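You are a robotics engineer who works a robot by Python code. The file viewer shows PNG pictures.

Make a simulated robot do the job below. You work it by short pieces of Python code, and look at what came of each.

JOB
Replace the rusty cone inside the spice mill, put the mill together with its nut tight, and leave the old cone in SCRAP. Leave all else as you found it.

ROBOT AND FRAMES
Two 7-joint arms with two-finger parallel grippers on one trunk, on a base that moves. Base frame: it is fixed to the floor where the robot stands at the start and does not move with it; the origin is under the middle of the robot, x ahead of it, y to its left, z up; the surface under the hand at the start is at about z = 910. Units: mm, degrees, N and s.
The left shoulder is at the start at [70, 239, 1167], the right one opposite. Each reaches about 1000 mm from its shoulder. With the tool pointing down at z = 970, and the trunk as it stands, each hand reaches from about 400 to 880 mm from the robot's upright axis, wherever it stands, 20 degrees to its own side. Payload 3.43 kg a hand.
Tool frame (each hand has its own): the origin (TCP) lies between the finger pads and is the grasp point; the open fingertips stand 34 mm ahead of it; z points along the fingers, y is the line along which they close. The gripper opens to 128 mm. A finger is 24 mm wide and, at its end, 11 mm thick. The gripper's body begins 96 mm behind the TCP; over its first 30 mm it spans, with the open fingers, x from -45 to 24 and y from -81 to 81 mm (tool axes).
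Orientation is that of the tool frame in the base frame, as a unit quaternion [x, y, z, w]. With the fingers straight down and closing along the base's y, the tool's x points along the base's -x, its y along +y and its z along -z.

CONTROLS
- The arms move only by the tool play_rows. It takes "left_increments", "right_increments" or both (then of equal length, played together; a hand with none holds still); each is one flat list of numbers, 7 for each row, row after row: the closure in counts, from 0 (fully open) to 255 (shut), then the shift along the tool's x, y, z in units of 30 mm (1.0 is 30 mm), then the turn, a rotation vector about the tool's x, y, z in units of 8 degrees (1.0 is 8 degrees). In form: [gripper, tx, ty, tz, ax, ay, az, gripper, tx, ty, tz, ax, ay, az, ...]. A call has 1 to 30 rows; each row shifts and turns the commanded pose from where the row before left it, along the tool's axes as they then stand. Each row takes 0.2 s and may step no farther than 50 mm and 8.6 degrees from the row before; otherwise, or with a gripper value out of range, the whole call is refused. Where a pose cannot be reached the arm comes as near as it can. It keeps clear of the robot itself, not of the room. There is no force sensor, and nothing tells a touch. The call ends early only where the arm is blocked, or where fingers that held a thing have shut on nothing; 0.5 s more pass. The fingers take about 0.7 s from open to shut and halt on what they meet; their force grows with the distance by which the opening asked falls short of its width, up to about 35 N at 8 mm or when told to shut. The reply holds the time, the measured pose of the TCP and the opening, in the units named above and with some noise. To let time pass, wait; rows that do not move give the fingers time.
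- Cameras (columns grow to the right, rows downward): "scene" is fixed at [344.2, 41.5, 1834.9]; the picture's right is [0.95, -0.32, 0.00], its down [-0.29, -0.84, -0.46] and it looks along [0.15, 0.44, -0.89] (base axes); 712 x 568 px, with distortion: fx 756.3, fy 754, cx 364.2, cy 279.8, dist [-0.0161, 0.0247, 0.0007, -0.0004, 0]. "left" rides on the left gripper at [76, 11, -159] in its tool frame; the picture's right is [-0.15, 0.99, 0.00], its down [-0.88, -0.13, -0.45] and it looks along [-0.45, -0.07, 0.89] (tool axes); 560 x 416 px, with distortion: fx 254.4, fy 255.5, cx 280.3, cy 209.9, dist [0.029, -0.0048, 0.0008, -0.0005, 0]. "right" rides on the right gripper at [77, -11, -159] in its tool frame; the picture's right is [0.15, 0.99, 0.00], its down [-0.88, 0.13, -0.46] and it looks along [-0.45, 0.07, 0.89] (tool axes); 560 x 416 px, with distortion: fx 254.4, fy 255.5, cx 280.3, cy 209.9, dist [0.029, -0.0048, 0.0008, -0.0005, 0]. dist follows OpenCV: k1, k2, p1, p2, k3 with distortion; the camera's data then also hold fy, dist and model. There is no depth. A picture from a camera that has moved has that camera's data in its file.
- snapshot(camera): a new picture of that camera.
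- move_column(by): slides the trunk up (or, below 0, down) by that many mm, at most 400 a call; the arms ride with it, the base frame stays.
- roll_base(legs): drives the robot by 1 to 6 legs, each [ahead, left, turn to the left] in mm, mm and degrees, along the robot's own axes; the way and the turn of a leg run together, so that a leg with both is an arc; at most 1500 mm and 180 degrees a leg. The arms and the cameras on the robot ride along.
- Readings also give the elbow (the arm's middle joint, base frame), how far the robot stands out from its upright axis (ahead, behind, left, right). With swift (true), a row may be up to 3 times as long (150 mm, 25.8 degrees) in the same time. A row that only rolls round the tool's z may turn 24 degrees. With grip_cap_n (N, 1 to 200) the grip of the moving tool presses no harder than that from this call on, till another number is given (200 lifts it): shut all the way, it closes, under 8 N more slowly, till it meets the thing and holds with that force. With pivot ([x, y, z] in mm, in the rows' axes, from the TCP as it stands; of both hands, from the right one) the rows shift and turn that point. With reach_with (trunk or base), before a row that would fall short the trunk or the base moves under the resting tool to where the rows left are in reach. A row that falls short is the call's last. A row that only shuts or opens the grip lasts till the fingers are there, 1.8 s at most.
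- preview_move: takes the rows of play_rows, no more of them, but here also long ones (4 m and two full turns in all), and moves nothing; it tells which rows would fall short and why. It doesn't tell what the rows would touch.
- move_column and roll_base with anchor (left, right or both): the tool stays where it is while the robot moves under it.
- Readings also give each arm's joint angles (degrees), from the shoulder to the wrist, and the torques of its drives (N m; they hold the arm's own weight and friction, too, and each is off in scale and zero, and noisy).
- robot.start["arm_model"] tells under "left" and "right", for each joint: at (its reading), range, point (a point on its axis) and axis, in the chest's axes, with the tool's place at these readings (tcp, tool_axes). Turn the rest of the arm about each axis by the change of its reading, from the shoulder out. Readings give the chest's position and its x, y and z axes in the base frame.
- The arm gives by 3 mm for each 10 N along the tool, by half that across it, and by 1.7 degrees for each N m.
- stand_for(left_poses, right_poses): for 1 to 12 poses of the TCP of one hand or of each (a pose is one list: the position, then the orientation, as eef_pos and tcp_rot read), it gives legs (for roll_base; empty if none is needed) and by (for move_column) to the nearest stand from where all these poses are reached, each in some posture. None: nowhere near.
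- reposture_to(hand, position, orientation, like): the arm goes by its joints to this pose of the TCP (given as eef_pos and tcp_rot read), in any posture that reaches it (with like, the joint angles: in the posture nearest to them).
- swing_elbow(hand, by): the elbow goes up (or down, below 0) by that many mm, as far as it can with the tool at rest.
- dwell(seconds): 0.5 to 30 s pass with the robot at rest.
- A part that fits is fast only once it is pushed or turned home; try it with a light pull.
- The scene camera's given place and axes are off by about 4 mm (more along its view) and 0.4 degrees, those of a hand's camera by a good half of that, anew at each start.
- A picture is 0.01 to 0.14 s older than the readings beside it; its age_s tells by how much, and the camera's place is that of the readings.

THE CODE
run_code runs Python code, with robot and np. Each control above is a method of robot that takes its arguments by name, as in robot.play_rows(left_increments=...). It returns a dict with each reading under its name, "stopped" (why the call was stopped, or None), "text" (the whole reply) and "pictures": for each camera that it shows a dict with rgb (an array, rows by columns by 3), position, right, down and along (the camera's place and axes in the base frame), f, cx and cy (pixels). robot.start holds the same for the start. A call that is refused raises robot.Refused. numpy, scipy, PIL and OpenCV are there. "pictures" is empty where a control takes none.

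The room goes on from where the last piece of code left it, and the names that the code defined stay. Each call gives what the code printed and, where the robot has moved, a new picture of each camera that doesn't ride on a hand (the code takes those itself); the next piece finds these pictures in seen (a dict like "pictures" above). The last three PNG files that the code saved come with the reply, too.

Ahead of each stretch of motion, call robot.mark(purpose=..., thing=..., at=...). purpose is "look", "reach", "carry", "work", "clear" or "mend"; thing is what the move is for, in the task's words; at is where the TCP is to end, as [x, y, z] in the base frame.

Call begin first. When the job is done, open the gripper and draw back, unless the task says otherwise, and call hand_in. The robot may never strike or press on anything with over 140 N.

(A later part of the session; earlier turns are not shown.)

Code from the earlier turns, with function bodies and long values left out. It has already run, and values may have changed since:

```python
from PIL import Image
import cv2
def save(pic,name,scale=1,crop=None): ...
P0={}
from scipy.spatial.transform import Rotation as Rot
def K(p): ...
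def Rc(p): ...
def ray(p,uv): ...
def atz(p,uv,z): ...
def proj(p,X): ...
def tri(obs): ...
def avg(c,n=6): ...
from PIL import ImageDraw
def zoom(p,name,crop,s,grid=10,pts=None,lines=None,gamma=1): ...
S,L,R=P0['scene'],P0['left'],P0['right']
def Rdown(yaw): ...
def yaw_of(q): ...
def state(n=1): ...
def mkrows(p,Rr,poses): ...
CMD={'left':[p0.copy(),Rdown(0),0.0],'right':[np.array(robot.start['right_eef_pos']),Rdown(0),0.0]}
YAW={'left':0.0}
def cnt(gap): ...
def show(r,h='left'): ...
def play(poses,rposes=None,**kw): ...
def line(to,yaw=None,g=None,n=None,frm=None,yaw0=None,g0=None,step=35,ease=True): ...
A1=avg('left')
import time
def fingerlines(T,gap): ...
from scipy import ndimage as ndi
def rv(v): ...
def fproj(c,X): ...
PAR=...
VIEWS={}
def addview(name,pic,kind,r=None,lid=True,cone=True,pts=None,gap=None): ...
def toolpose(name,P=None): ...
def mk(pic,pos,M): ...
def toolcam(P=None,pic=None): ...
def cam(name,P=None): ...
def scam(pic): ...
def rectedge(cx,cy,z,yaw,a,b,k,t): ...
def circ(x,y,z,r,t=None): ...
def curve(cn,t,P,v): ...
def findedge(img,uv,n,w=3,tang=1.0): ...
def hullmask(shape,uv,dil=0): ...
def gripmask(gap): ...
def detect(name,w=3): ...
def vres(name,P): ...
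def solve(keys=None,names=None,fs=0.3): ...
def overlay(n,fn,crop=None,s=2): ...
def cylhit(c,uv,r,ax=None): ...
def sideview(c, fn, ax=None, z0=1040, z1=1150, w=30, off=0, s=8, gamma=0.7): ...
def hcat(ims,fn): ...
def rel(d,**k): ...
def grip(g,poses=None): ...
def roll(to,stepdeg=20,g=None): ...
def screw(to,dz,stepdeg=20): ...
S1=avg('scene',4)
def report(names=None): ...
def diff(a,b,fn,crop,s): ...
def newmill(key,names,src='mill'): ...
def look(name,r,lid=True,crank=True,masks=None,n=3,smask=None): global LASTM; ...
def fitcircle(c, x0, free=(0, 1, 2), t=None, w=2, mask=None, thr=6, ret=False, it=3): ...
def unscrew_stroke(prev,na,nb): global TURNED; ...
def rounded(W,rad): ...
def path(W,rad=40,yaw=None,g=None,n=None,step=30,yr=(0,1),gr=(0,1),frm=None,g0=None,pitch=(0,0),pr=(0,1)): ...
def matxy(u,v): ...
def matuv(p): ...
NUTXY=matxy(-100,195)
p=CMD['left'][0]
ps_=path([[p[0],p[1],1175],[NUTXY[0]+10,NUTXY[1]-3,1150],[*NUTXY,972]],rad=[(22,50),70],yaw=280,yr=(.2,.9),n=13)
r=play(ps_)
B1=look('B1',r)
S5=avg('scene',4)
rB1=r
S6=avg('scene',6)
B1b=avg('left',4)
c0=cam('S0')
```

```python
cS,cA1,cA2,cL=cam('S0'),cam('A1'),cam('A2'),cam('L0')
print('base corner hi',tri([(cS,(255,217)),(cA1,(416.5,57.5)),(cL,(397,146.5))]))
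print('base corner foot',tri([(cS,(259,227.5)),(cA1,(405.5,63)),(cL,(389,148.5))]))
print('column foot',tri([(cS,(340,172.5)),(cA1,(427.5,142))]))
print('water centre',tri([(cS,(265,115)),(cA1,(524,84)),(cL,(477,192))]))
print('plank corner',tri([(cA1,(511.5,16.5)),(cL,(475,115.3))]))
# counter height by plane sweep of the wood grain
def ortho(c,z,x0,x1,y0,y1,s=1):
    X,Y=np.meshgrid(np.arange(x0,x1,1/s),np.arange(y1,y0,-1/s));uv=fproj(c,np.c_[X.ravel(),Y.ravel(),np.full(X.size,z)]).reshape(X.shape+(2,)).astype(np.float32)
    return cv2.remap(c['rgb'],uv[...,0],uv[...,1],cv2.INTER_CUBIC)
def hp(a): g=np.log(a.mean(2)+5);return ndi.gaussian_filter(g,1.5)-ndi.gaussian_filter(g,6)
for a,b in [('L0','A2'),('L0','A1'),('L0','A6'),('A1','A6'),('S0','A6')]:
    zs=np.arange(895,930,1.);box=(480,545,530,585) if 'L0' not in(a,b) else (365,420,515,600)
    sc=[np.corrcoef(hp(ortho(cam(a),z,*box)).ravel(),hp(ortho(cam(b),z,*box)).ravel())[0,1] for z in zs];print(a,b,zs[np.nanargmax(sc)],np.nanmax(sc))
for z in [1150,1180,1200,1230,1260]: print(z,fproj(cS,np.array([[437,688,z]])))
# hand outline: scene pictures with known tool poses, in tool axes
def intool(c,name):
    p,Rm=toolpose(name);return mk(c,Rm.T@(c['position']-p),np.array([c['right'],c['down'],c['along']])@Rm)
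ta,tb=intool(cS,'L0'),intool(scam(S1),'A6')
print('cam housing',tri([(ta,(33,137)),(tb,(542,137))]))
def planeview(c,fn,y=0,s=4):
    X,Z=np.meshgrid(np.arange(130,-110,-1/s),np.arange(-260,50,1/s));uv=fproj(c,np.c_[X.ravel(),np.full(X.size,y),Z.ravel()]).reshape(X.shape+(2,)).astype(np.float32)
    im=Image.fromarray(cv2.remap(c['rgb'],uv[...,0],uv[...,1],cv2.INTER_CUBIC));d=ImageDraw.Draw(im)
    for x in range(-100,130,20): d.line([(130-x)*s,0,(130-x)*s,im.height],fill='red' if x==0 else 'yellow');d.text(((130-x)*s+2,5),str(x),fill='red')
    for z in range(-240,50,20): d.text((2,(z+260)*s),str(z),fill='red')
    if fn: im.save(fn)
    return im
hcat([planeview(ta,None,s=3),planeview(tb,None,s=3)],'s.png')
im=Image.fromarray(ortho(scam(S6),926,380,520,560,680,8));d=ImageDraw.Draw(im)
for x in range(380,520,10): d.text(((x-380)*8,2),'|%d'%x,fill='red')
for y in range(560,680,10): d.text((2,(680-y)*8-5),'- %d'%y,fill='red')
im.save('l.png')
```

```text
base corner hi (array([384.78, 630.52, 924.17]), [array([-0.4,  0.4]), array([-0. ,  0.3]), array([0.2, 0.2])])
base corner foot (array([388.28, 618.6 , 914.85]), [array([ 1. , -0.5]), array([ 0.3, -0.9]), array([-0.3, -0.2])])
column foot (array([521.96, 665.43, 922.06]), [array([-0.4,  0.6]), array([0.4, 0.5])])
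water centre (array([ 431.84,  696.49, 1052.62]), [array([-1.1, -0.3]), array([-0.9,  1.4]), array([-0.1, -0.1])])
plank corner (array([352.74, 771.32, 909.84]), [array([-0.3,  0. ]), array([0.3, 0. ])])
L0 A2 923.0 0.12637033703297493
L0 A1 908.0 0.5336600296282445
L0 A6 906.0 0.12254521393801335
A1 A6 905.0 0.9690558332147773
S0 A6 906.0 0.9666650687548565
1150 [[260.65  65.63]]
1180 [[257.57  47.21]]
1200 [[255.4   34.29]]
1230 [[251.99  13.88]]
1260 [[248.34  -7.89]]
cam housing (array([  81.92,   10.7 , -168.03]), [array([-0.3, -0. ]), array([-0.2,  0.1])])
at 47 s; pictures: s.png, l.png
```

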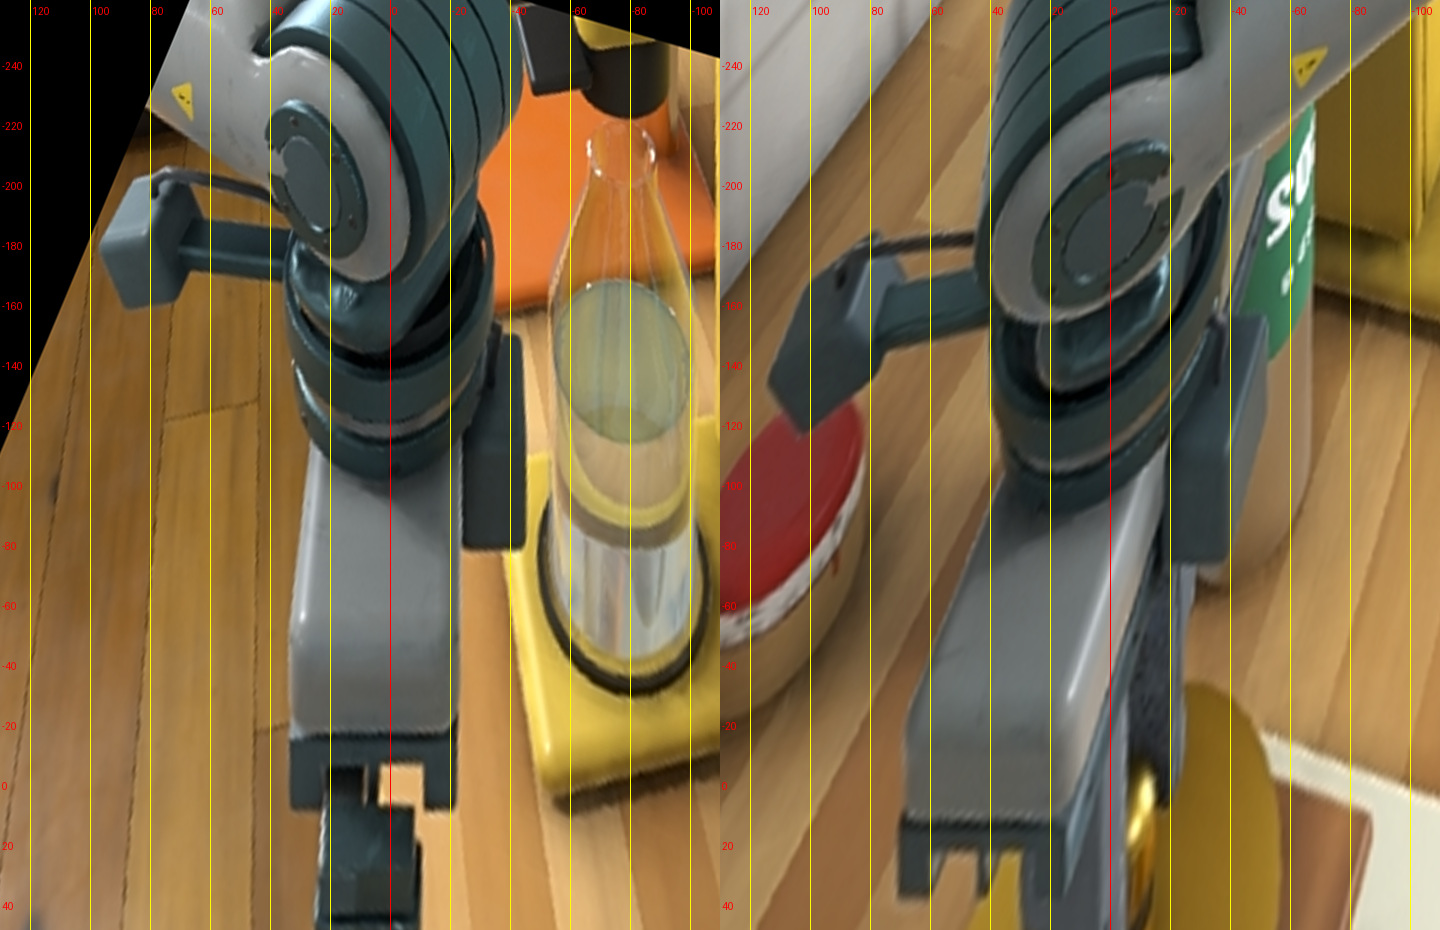

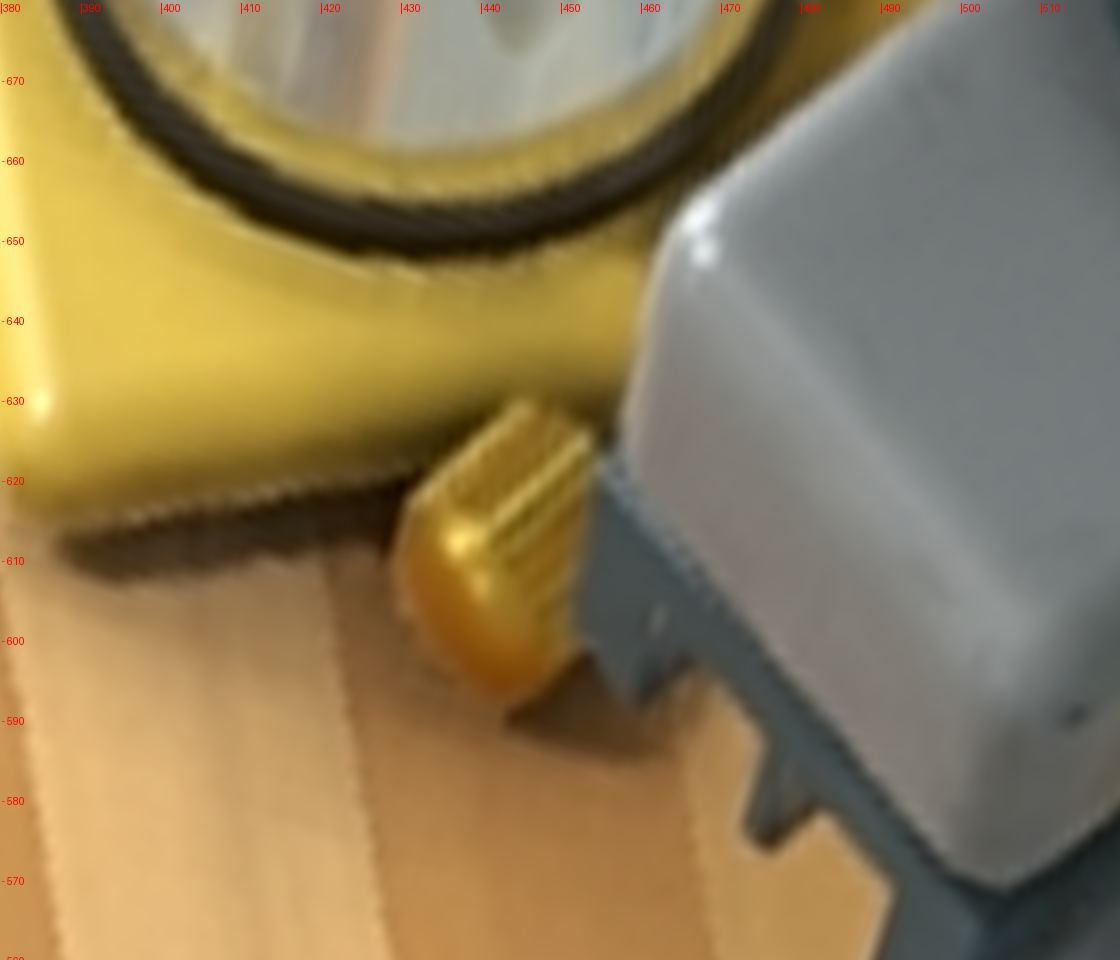

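```python
def boxpts(x0,x1,y0,y1,z0,z1,d=10):
    g=[np.linspace(a,b,max(2,int((b-a)/d)+1)) for a,b in[(x0,x1),(y0,y1),(z0,z1)]];return np.stack(np.meshgrid(*g),-1).reshape(-1,3)
BODY=np.vstack([boxpts(-25,25,-82,82,-150,-96),boxpts(-47,-20,-25,25,-165,-105),boxpts(-38,38,-38,38,-200,-140),boxpts(30,102,-10,32,-190,-150),boxpts(-50,50,-50,50,-280,-200)])
def fingers(gap): 
    return np.vstack([boxpts(-12,12,*sorted([s*gap/2,s*(gap/2+t)]),z0,z1,6) for s in(-1,1) for t,z0,z1 in[(11,0,34),(22,-96,0)]])
def sbox(P,c,yaw,h):
    d=(P-c)@Rot.from_euler('z',yaw,degrees=True).as_matrix();q=np.abs(d)-h;return np.linalg.norm(np.maximum(q,0),axis=1)+np.minimum(q.max(1),0)
def scyl(P,x,y,r,z0,z1):
    q=np.c_[np.hypot(P[:,0]-x,P[:,1]-y)-r,np.abs(P[:,2]-(z0+z1)/2)-(z1-z0)/2];return np.linalg.norm(np.maximum(q,0),axis=1)+np.minimum(q.max(1),0)
OBS={'millbox':lambda P:sbox(P,np.array([546,399.6,969]),9.8,np.array([66,64,50])),'hopper':lambda P:scyl(P,546,399.6,54,1018,1066),'shaft':lambda P:scyl(P,546,399.6,13,1060,1112),
 'knob':lambda P:scyl(P,559,318,16,1070,1140),'co2':lambda P:scyl(P,584,596,31,908,1250),'carafe':lambda P:scyl(P,432,696,45,920,1185),
 'sodacol':lambda P:sbox(P,np.array([552,716,1140]),9.8,np.array([45,50,230])),'sodahead':lambda P:sbox(P,np.array([440,697,1275]),9.8,np.array([110,50,95])),
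 'tray':lambda P:sbox(P,np.r_[matxy(24,-82),935],15,np.array([41,50,16])),'newcone':lambda P:scyl(P,444.5,161,20,920,963),
 'righthand':lambda P:sbox(P,CMD['right'][0]+[-25,0,130],0,np.array([78,88,165]))}
def clear(poses,extra=None,skip=()):
    res={}
    for i,(g,p,Q) in enumerate(poses):
        H=np.vstack([BODY,fingers(max(128*(1-g/255),26))]+([extra] if extra is not None else []));P=Q.apply(H)+p
        for k,f in OBS.items():
            if k in skip: continue
            d=f(P).min()
            if k not in res or d<res[k][0]: res[k]=(round(float(d)),i)
    print('clear',{k:v for k,v in res.items() if v[0]<90})
def Rp(yaw,pitch): return Rdown(yaw)*Rot.from_euler('y',pitch,degrees=True)
NUTC=atz(cS,(299.5,215.5),921);print(NUTC)
Qg=Rp(223,45);zt=Qg.apply([0,0,1]);print(zt,Qg.apply([1,0,0]))
pre=NUTC-34*zt-25*zt+[0,0,22]
y_=YAW['left']
ps_=path([[415,520,1120],pre],rad=90,yaw=223,g=cnt(40),pitch=(0,45),n=14,gr=(0,.6))
clear(ps_)
for g,q,Q in ps_: print(round(g),q)
tests=ps_+[(cnt(40),NUTC-34*zt,Qg),(255,NUTC-34*zt+[14,-14,0],Qg),(255,NUTC-34*zt+[14,-14,50],Qg)]
print(robot.preview_move(left_increments=mkrows(CMD['left'][0],CMD['left'][1],tests))['text'])
for Qf,xy in [(Rp(300,-45),matxy(-105,78)),(Rp(75,-45),matxy(-100,200))]:
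    pf=np.r_[xy,930]-34*Qf.apply([0,0,1]);clear([(255,pf,Qf)])
    print((Qg.inv()*Qf).magnitude()*57.3,robot.preview_move(left_increments=mkrows(CMD['left'][0],CMD['left'][1],tests+[(255,pf+[0,0,40],Qf),(255,pf,Qf)]))['text'])
```

```text
[445.81 615.09 921.  ]
[ 0.52  0.48 -0.71] [0.52 0.48 0.71]
clear {'millbox': (55, 11), 'hopper': (57, 2), 'shaft': (47, 0), 'carafe': (21, 13), 'sodahead': (65, 11)}
246 [ 473.06  426.34 1161.99]
236 [ 467.34  435.57 1157.85]
227 [ 459.26  448.6  1152.01]
217 [ 449.59  464.79 1143.84]
208 [ 439.52  483.11 1132.36]
198 [ 430.28  502.26 1117.12]
189 [ 422.91  520.77 1098.41]
179 [ 418.01  537.38 1077.27]
175 [ 415.66  551.26 1055.22]
175 [ 415.19  562.32 1034.08]
175 [ 415.23  571.41 1015.64]
175 [ 415.26  578.66 1000.92]
175 [415.29 583.79 990.5 ]
175 [415.3  586.64 984.72]
every row is in reach
clear {'millbox': (34, 0), 'hopper': (58, 0), 'sodahead': (74, 0)}
112.80886135430246 every row is in reach
clear {'millbox': (37, 0), 'hopper': (45, 0), 'shaft': (88, 0)}
157.53325016441124 left hand would fall short: row 18, 19 (row 18: joint 4 at its end (1 is at the shoulder); short by 66.0 mm and 64.0 degrees; the last pose is in reach with the trunk moved by 150.0 mm; with reach_with the robot looks for a place from which the rows are in reach)
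at 47 s; pictures: scene
```

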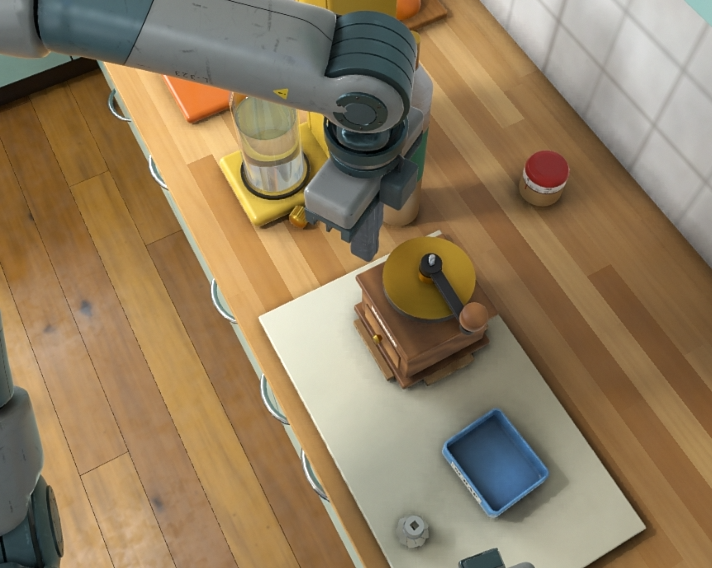

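```python
YAW['left']=y_
pre=NUTC-34*zt-30*zt+[0,0,20]
robot.mark(purpose='mend',thing='nut',at=[float(x) for x in NUTC-34*zt])
ps_=path([[415,520,1120],pre],rad=90,yaw=223,g=cnt(38),pitch=(0,45),n=14,gr=(0,.6));clear(ps_)
r=play(ps_)
B2=look('B2',r)
S7=avg('scene',4)
save(B2,'l.png',2);zoom(S7,'s.png',(230,160,350,280),9,gamma=.8)
```

```text
clear {'millbox': (57, 11), 'hopper': (57, 2), 'shaft': (47, 0), 'carafe': (25, 13), 'sodahead': (67, 11)}
t 50.8 stop None pos [413.4, 584.4, 985.9] cmd [412.71 584.22 986.25] yaw -137.26 tilt [29.89 27.51] gap 39.2
   j [15.4, 115.1, -37.8, 143.2, -142.5, 64.8, 110.6] tq [5.91, 17.32, 6.61, -1.66, -0.74, 0.21, 0.19] elbow [51.3, 634.7, 1330.6] chest [3.6, 1.5, 1167.2]
B2 tool [414.57 582.43 986.89] off [ 1.85 -1.79  0.63] tip [432.35 598.73 962.93] tilt [29.97 27.47] yaw -137.29 corr [ 0.27 -1.55  0.3  -0.05 -0.01 -0.03] 9 0.180 mill [546.09 399.51   9.76]
at 51 s; pictures: scene, l.png, s.png
```

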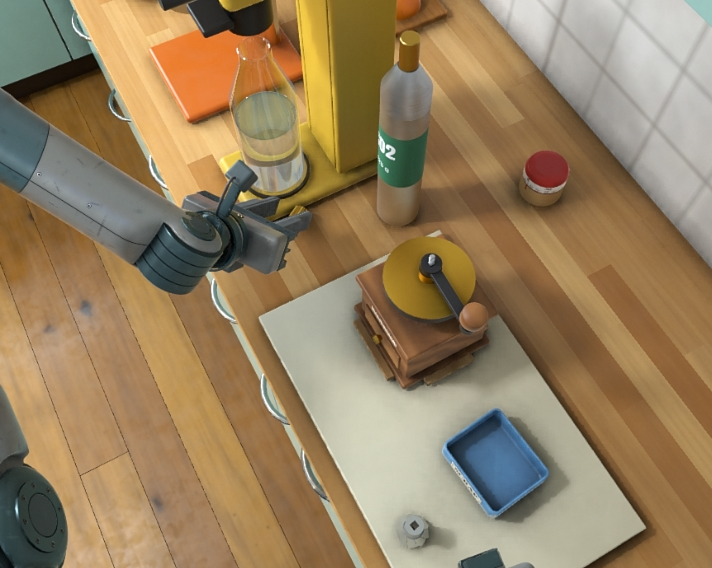

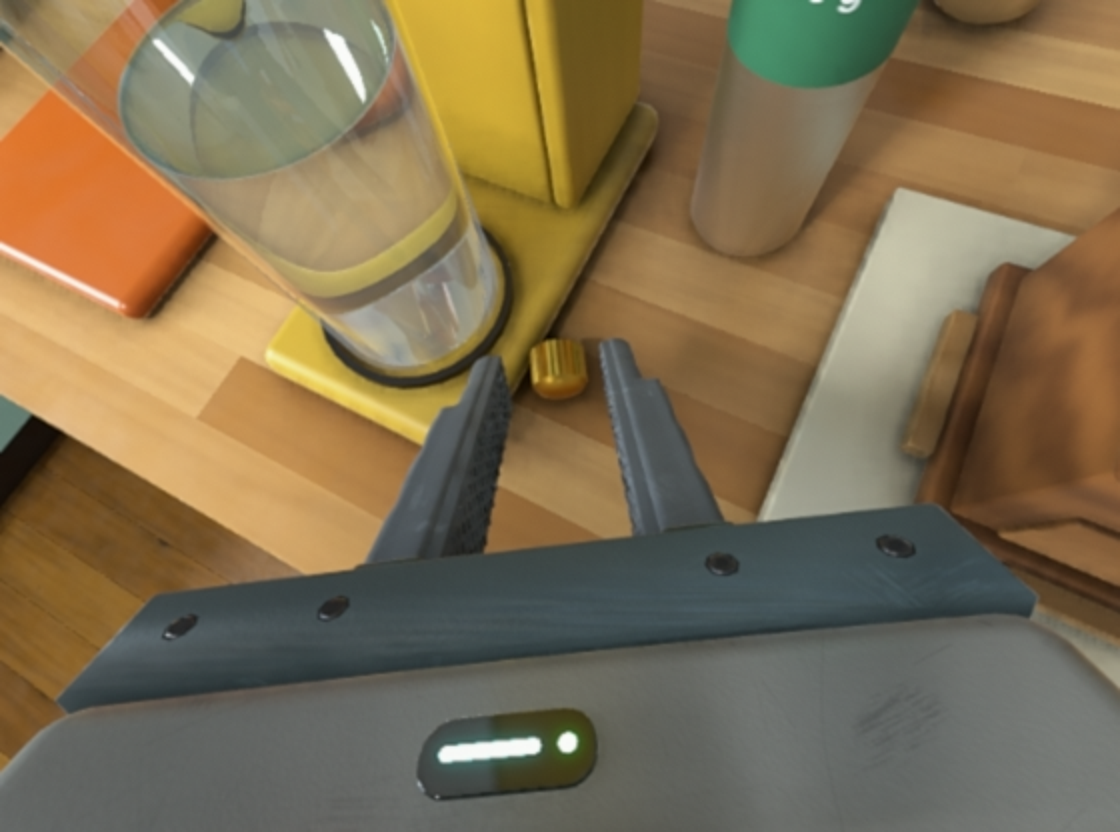

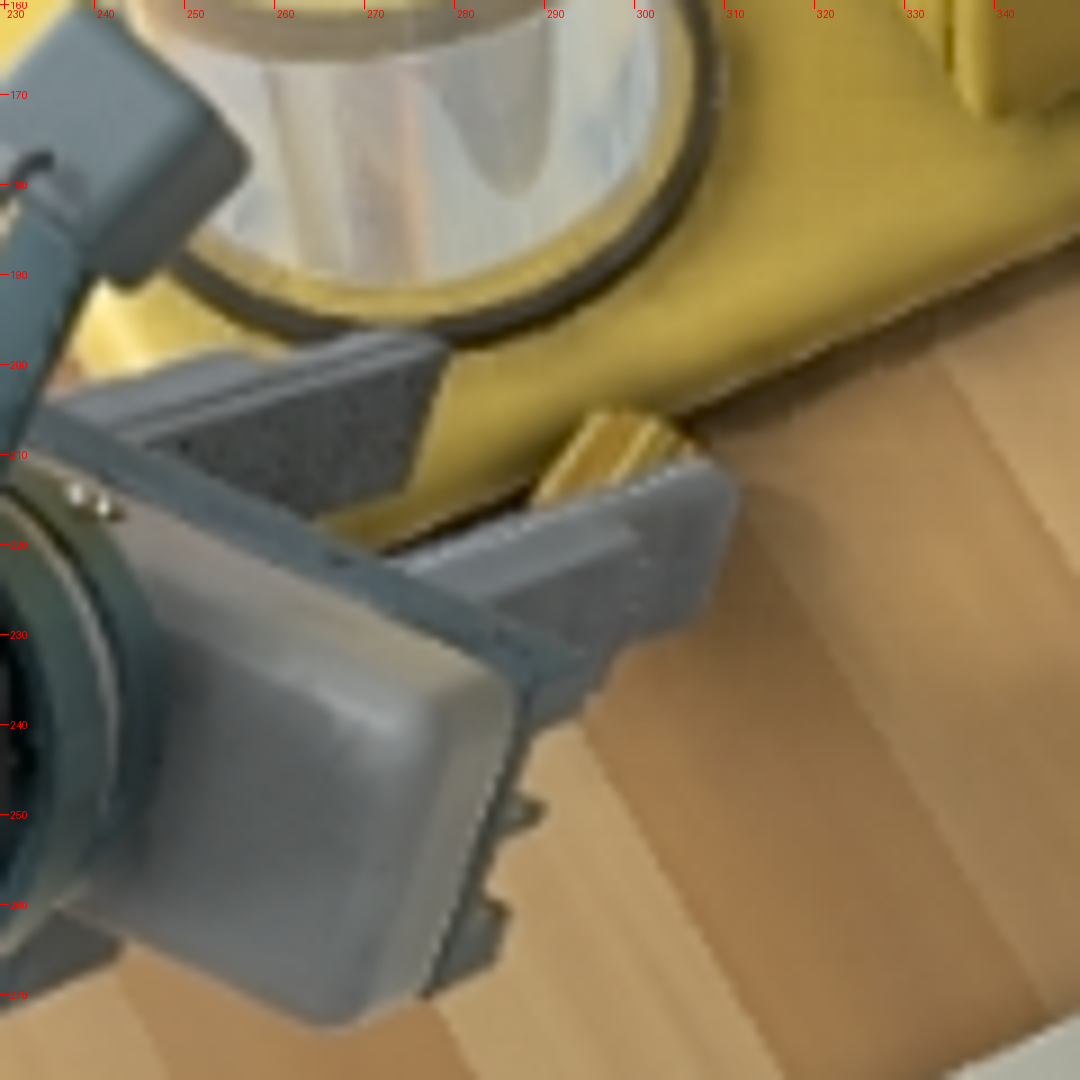

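```python
VIEWS['B2']['edges']=[];PAR['B2'][:]=0
cB=cam('B2')
zoom(B2,'l.png',(215,125,335,225),10,gamma=.8)
m=PAR['mat']
zoom(B2,'r.png',(360,70,560,270),5,lines=[fproj(cB,rectedge(m[0],m[1],z,m[3],m[4]/2,m[5]/2,k,np.linspace(*tt,30))) for z in[920] for k,tt in[(2,(0,1)),(1,(.7,1))]])
def gridim(a,x0,x1,y0,y1,s,step=10):
    im=Image.fromarray(a);d=ImageDraw.Draw(im)
    for x in range(x0,x1,step): d.text(((x-x0)*s-1,2),'|%d'%x,fill='red')
    for y in range(y0,y1,step): d.text((2,(y1-y)*s-5),'- %d'%y,fill='red')
    for x in range(x0,x1,step):
        for y in range(y0,y1,step): d.ellipse([(x-x0)*s-1,(y1-y)*s-1,(x-x0)*s+1,(y1-y)*s+1],fill='cyan')
    return im
bx=(410,490,580,660)
hcat([gridim(ortho(c,921,*bx,9),*bx,9) for c in [scam(S6),cB]],'s.png')
print('plank corners',tri([(cA1,(511.5,16.5)),(cL,(475,115.3)),(cB,(98.5,209))]))
print('column foot',tri([(cS,(340,172.5)),(cA1,(427.5,142)),(cB,(283.5,104))]))
for z in [918,921,924,927,930]:
    o=[]
    for c,tt in [(cS,np.linspace(.52,.98,50)),(cA1,np.linspace(.45,.95,50)),(cL,np.linspace(.4,.85,50)),(cB,np.linspace(.45,.95,50))]:
        o.append(fitcircle(c,[433,696,z,45],free=(0,1),t=tt,w=3)[0][:2])
    print(z,o)
for a in ['A1','A6','S0','A2']:
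    zs=np.arange(895,930,1.);box=(475,545,535,600)
    sc=[np.corrcoef(hp(ortho(cam(a),z,*box))[:,15:].ravel(),hp(ortho(cB,z,*box))[:,15:].ravel())[0,1] for z in zs];print(a,zs[np.nanargmax(sc)],np.nanmax(sc))
```

```text
plank corners (array([341.82, 727.61, 962.16]), [array([ -1.2, -12.5]), array([-4.8,  1.4]), array([ -0.2, -18.7])])
column foot (array([520.37, 661.68, 929.66]), [array([-0.8, -0.1]), array([0.6, 0.8]), array([0.8, 1.3])])
918 [array([431.58, 697.76]), array([431.42, 696.66]), array([432.31, 698.93]), array([432.65, 699.02])]
921 [array([431.37, 695.75]), array([430.71, 695.34]), array([431.3 , 697.59]), array([432.28, 697.49])]
924 [array([431.14, 693.75]), array([430.38, 693.91]), array([430.36, 696.12]), array([432.06, 695.79])]
927 [array([430.89, 691.77]), array([430.2 , 692.39]), array([429.43, 694.61]), array([431.78, 694.2 ])]
930 [array([434.08, 696.79]), array([433.6 , 696.63]), array([428.49, 693.12]), array([431.07, 693.47])]
A1 917.0 0.8721714089277912
A6 909.0 0.8605206267960157
S0 913.0 0.8718110564639303
A2 913.0 0.8742084688820283
at 51 s; pictures: l.png, r.png, s.png
```

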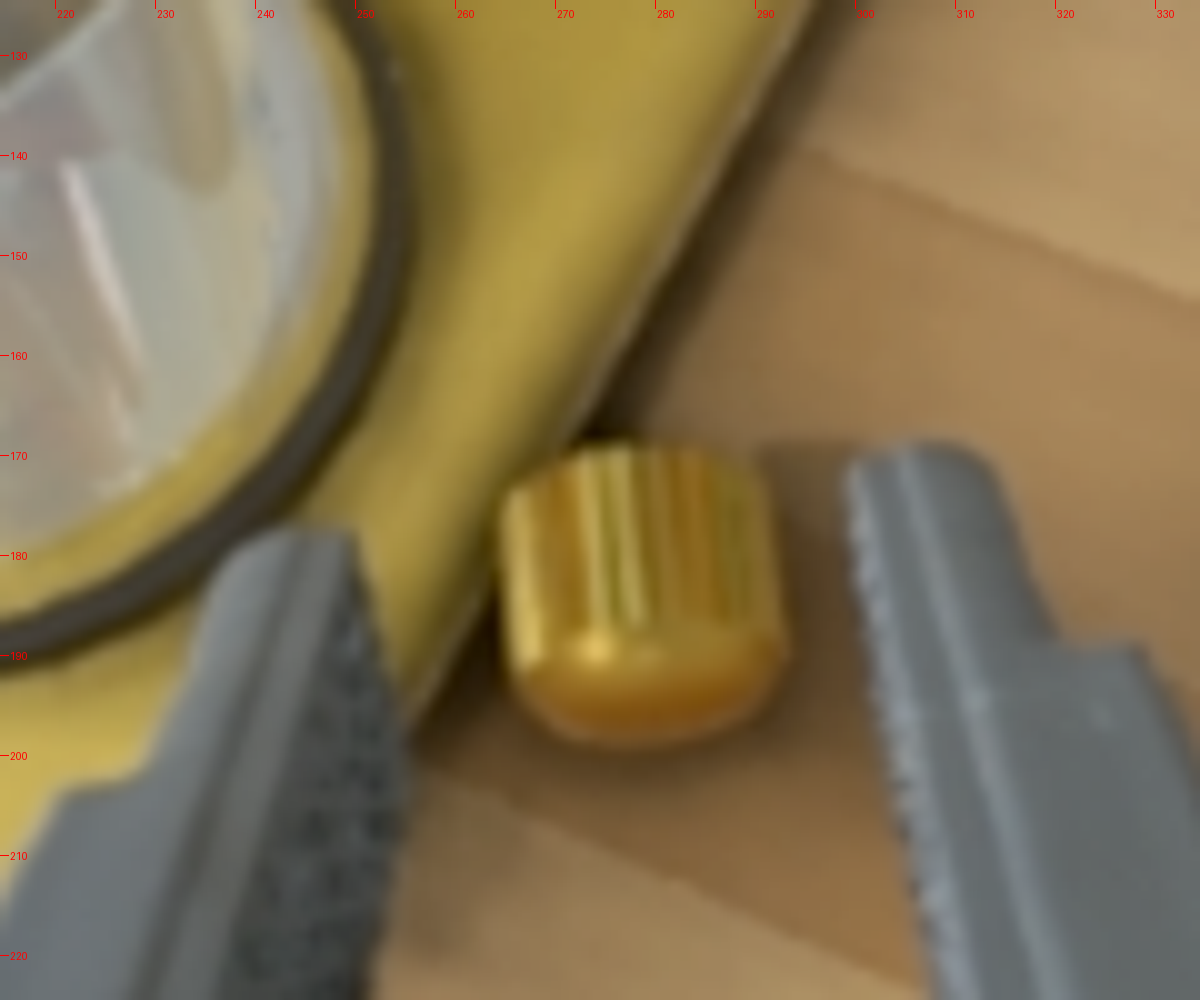

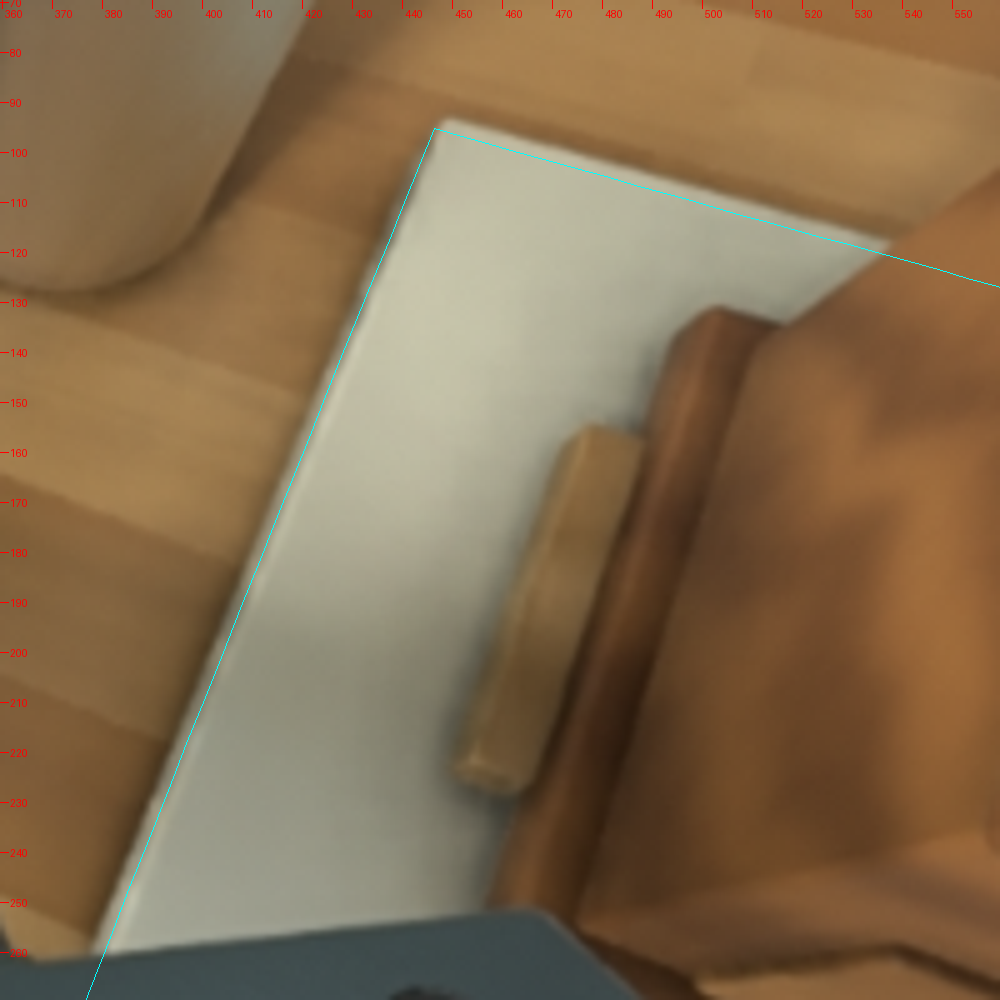

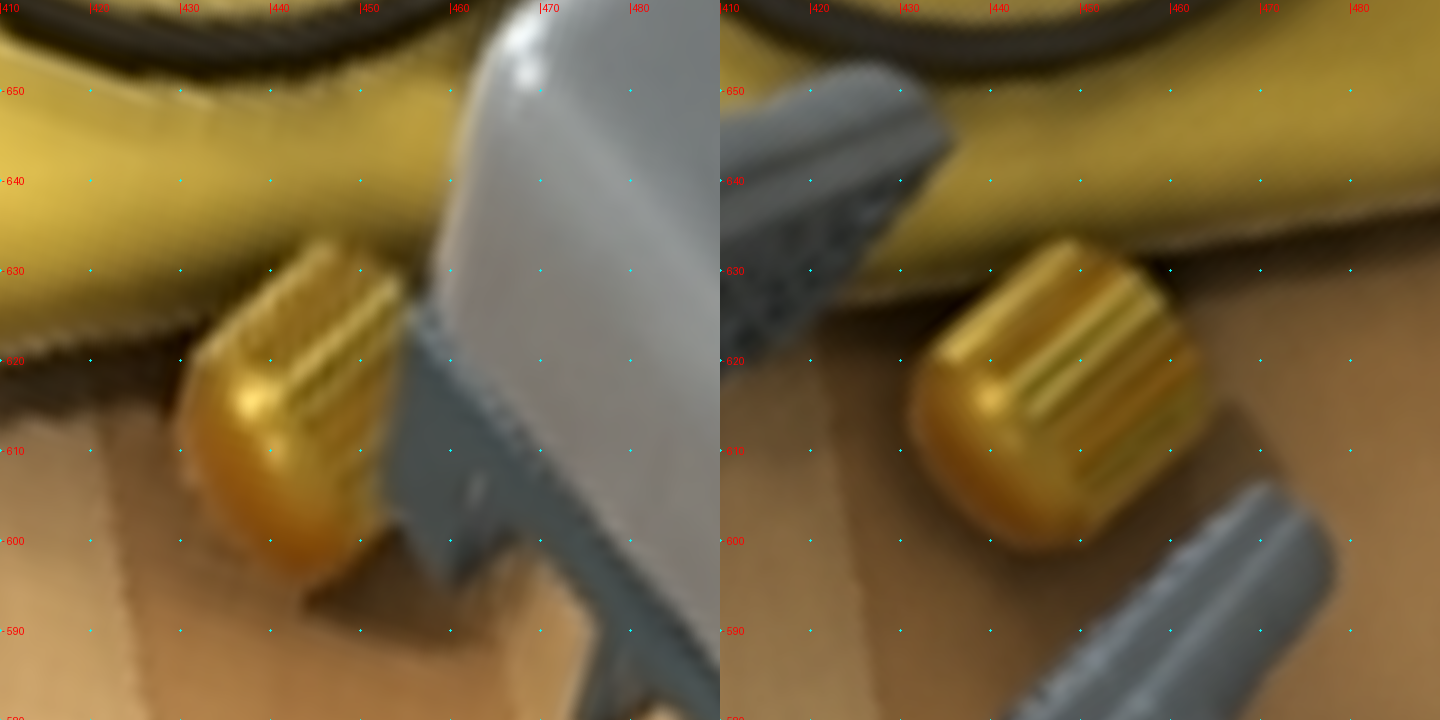

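```python
print('plank corner',tri([(cA1,(511.5,16.5)),(cL,(475,115.3)),(cB,(122,178.5))]))
az=41.5;a_=np.array([np.cos(np.radians(az)),np.sin(np.radians(az)),0]);l_=np.array([-a_[1],a_[0],0])
OPEN=np.array([455.7,622.2,923.]);Qg=Rp(180+az,45);zt=Qg.apply([0,0,1])
def tipof(n): p,Rm=toolpose(n);return p+34*Rm[:,2]
from scipy.spatial.transform import Slerp
def seg(to,Q=None,g=None,n=2,frm=None,ease=True):
    g0,p,Q0=(CMD['left'][2],CMD['left'][0],CMD['left'][1]) if frm is None else frm[-1]
    Q=Q0 if Q is None else Q;g=g0 if g is None else g;sl=Slerp([0,1],Rot.concatenate([Q0,Q]));out=list(frm or [])
    for i in range(1,n+1):
        u=i/n;s=0.5*u+0.5*(0.5-0.5*np.cos(np.pi*u)) if ease else u
        out.append((g0+(g-g0)*u,p+(np.array(to)-p)*s,sl(min(s,1.))))
    return out
tip1=OPEN-3.7*a_-1.5*l_+[0,0,12.8+3]
print(tipof('B2'),tip1)
off=toolpose('B2')[0]-CMD['left'][0];print(off)
ps_=seg(tip1-34*zt-off,Qg,cnt(35),n=4);clear(ps_)
r=play(ps_);YAW['left']=180+az
def look0(name,r,n=3):
    pic=avg('left',n); addview(name,pic,'left',r);p,Rm=toolpose(name);print(name,'tool',p,'off',p-CMD['left'][0],'tip',tipof(name));return pic
B3=look0('B3',r);cB3=cam('B3')
S8=avg('scene',4)
zoom(B3,'l.png',(215,125,335,225),9,gamma=.8);zoom(S8,'r.png',(250,175,350,255),10,gamma=.8)
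hcat([gridim(ortho(c,923,*bx,9),*bx,9) for c in [cB,cB3]],'s.png')
```

```text
plank corner (array([354.24, 777.02, 901.57]), [array([-1. ,  1.7]), array([ 0.3, -0.2]), array([-1.4,  0.9])])
[432.07 600.31 962.64] [453.92 618.62 938.8 ]
[ 1.59 -0.24  0.34]
clear {'millbox': (55, 3), 'co2': (76, 3), 'carafe': (6, 3), 'sodacol': (66, 3), 'sodahead': (64, 3)}
t 52.1 stop None pos [432.1, 600.1, 963.9] cmd [434.33 602.93 962.5 ] yaw -138.42 tilt [30.31 26.9 ] gap 36.0
   j [13.1, 111.9, -38.3, 138.3, -145.3, 62.1, 108.3] tq [5.31, 16.51, 7.01, -2.8, -0.68, 0.14, 0.08] elbow [62.4, 646.2, 1311.6] chest [2.1, 2.2, 1166.1]
B3 tool [432.72 600.78 963.91] off [-1.61 -2.15  1.4 ] tip [450.73 616.74 939.88]
at 52 s; pictures: scene, l.png, r.png, s.png
```

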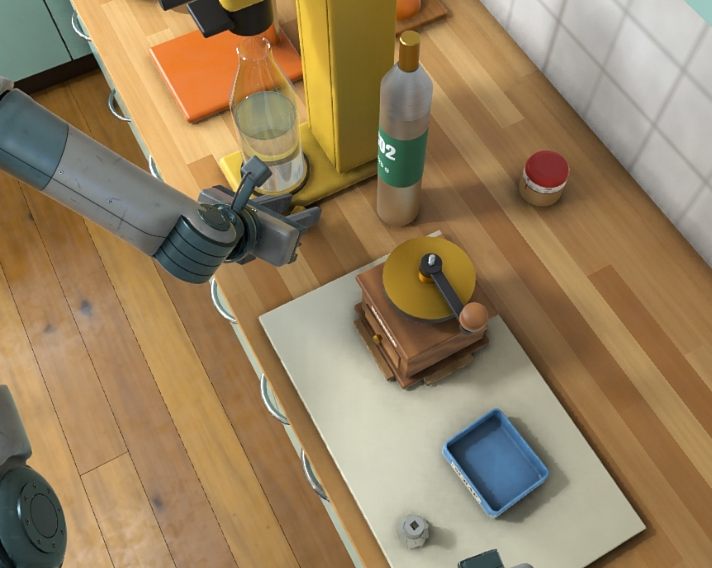

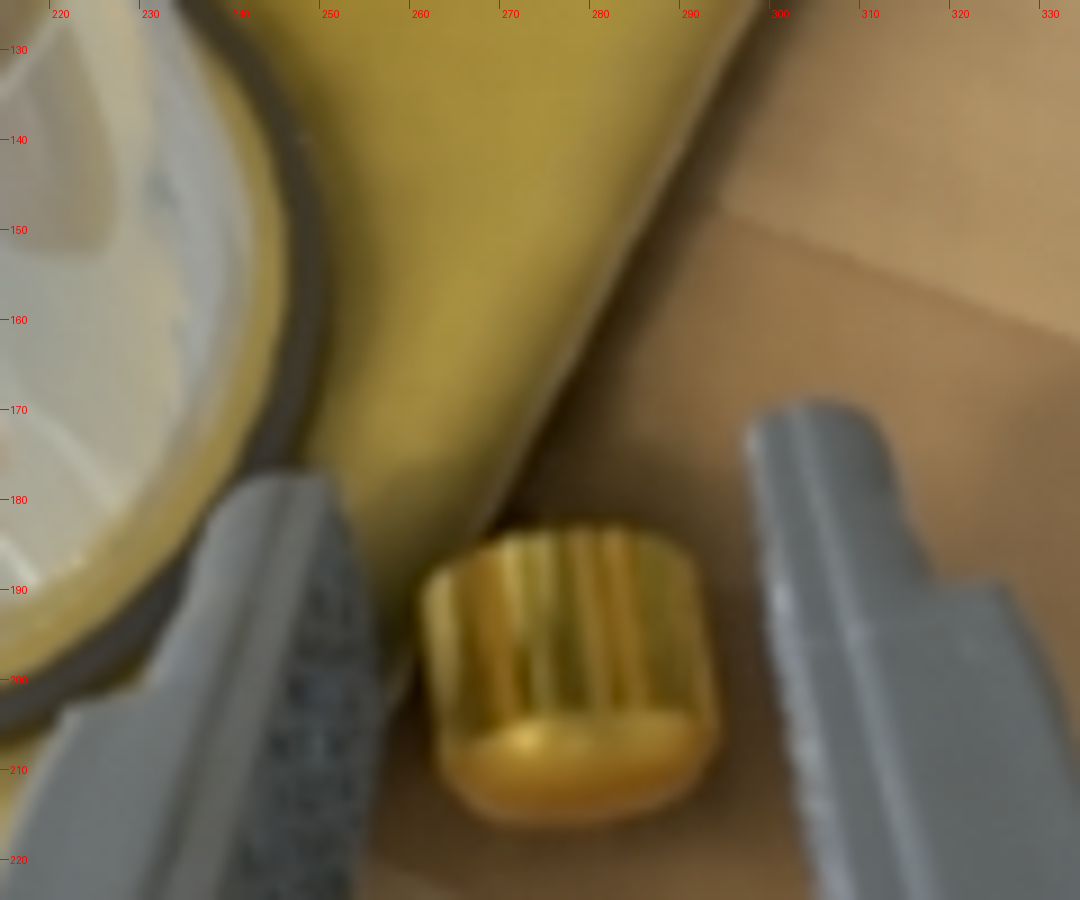

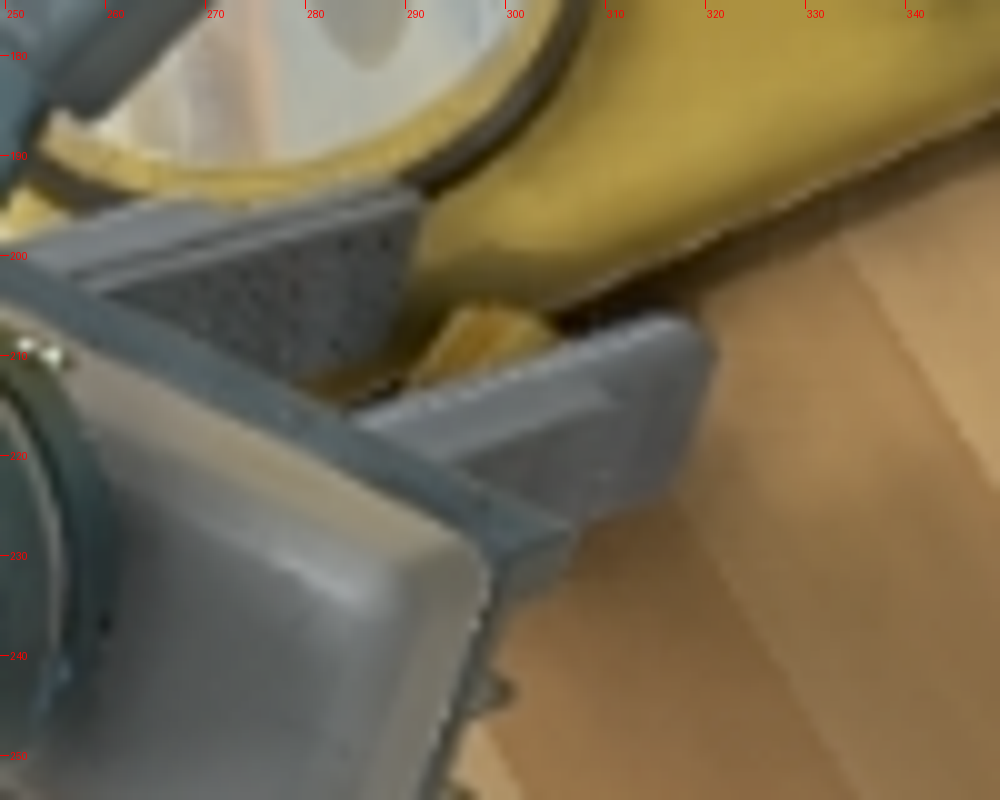

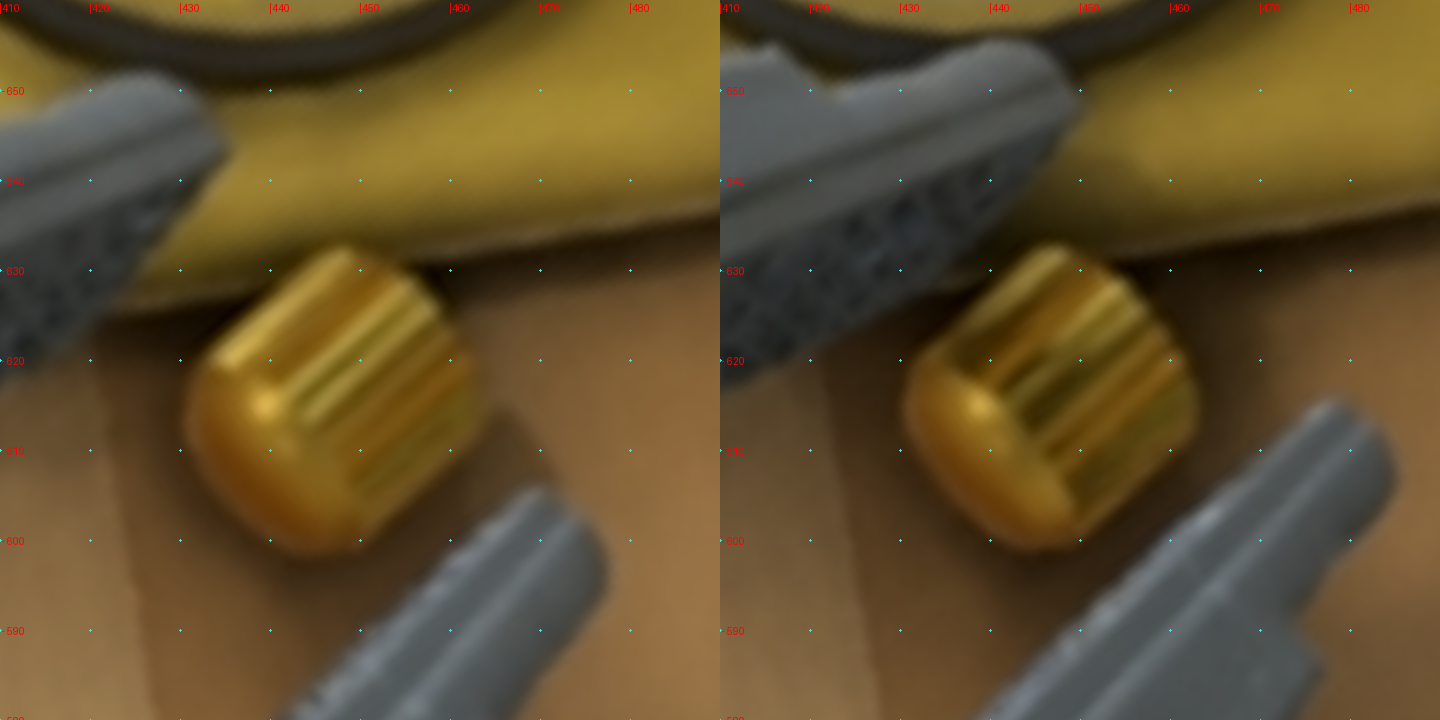

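```python
def orthouv(c,z,u0,u1,v0,v1,s=1):
    U,V=np.meshgrid(np.arange(u0,u1,1/s),np.arange(v1,v0,-1/s));xy=matxy(U.ravel(),V.ravel());uv=fproj(c,np.c_[xy.T,np.full(U.size,z)]).reshape(U.shape+(2,)).astype(np.float32)
    return cv2.remap(c['rgb'],uv[...,0],uv[...,1],cv2.INTER_CUBIC)
def vcat(ims,fn):
    o=Image.new('RGB',(max(i.width for i in ims),sum(i.height for i in ims)));y=0
    for i in ims:o.paste(i,(0,y));y+=i.height
    o.save(fn)
b2=(-200,320,220,340)
vcat([gridim(ortho_,*b2,2,20) for ortho_ in [orthouv(cam(n),910,*b2,2) for n in ['S0','A1','A6','B2','A7']]],'s.png')
for n in ['S0','L0','A1','A2','A5','A6','A7','B1','B2','B3']:
    a=orthouv(cam(n),910,-180,300,245,270,2).astype(float).mean(2);pr=np.median(a,0);g=ndi.gaussian_filter1d(np.log(pr+5),2,order=1)
    pk=[i for i in range(2,len(g)-2) if abs(g[i])>0.008 and abs(g[i])>=abs(g[i-1]) and abs(g[i])>abs(g[i+1])]
    print(n,matuv(cam(n)['position']),round(cam(n)['position'][2]),[round(float(-180+(i+0.5*(g[i-1]-g[i+1])/(g[i-1]-2*g[i]+g[i+1]))/2),1) for i in pk])
```

```text
S0 [-218.66 -198.88] 1830 [-161.8, -126.2, -85.4, -55.2, -51.3, -44.4, -3.6, 33.1, 37.3, 78.1, 94.2, 99.7, 107.9, 114.3, 118.6, 126.8, 133.7, 160.3, 201.0, 241.9, 263.8, 283.0, 298.6]
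L0 [-254.95  196.44] 1405 [-171.1, -126.8, -86.1, -45.2, -4.7, 36.0, 76.6, 156.8, 182.7, 229.0, 233.7, 250.9, 258.5, 262.9, 271.8]
A1 [-118.53  156.45] 1391 [-165.1, -126.2, -85.6, -55.5, -44.7, -4.2, 31.9, 36.7, 77.6, 115.2]
A2 [-38.07 139.24] 1350 [-99.9, -84.9, -54.8, -44.0, -3.5, 32.7, 37.2, 78.2, 119.1, 124.2, 159.3, 200.0, 240.3, 281.4, 289.5]
A5 [-29.52  81.95] 1290 [-167.9, -163.6, -125.5, -84.8, -54.7, -43.9, -3.4, 32.6, 37.0, 77.7, 93.9, 106.6, 112.1, 120.1, 226.2, 242.0]
A6 [114.29  87.52] 1290 [-177.4, -153.5, -69.7, -41.6, -1.4, 39.2, 79.5, 95.6, 114.0, 120.1, 123.9, 133.0, 160.9, 201.6, 242.0, 252.4]
A7 [  4.15 184.02] 1291 [-26.7, -3.2, 33.0, 37.4, 78.2, 119.8, 159.4, 200.2, 240.7, 281.3]
B1 [-50.48 221.34] 1324 [-163.8, -125.5, -84.9, -54.8, -44.1, -3.5, 32.4, 37.0, 77.9, 123.9, 128.7, 158.9, 199.7, 240.1, 281.0]
B2 [-99.87 276.21] 1153 [-175.9, -168.3, -159.6, -156.7, -151.6, -123.2, -119.0, -37.2, -2.2, 38.3, 79.0, 145.2, 160.5, 201.2, 241.5, 260.2, 283.1, 290.5]
B3 [-79.03 290.32] 1131 [-155.5, -91.5, -55.0, -52.2, -48.8, -34.9, -2.3, 38.2, 78.9, 160.1, 221.7, 273.8]
at 52 s; pictures: s.png
```

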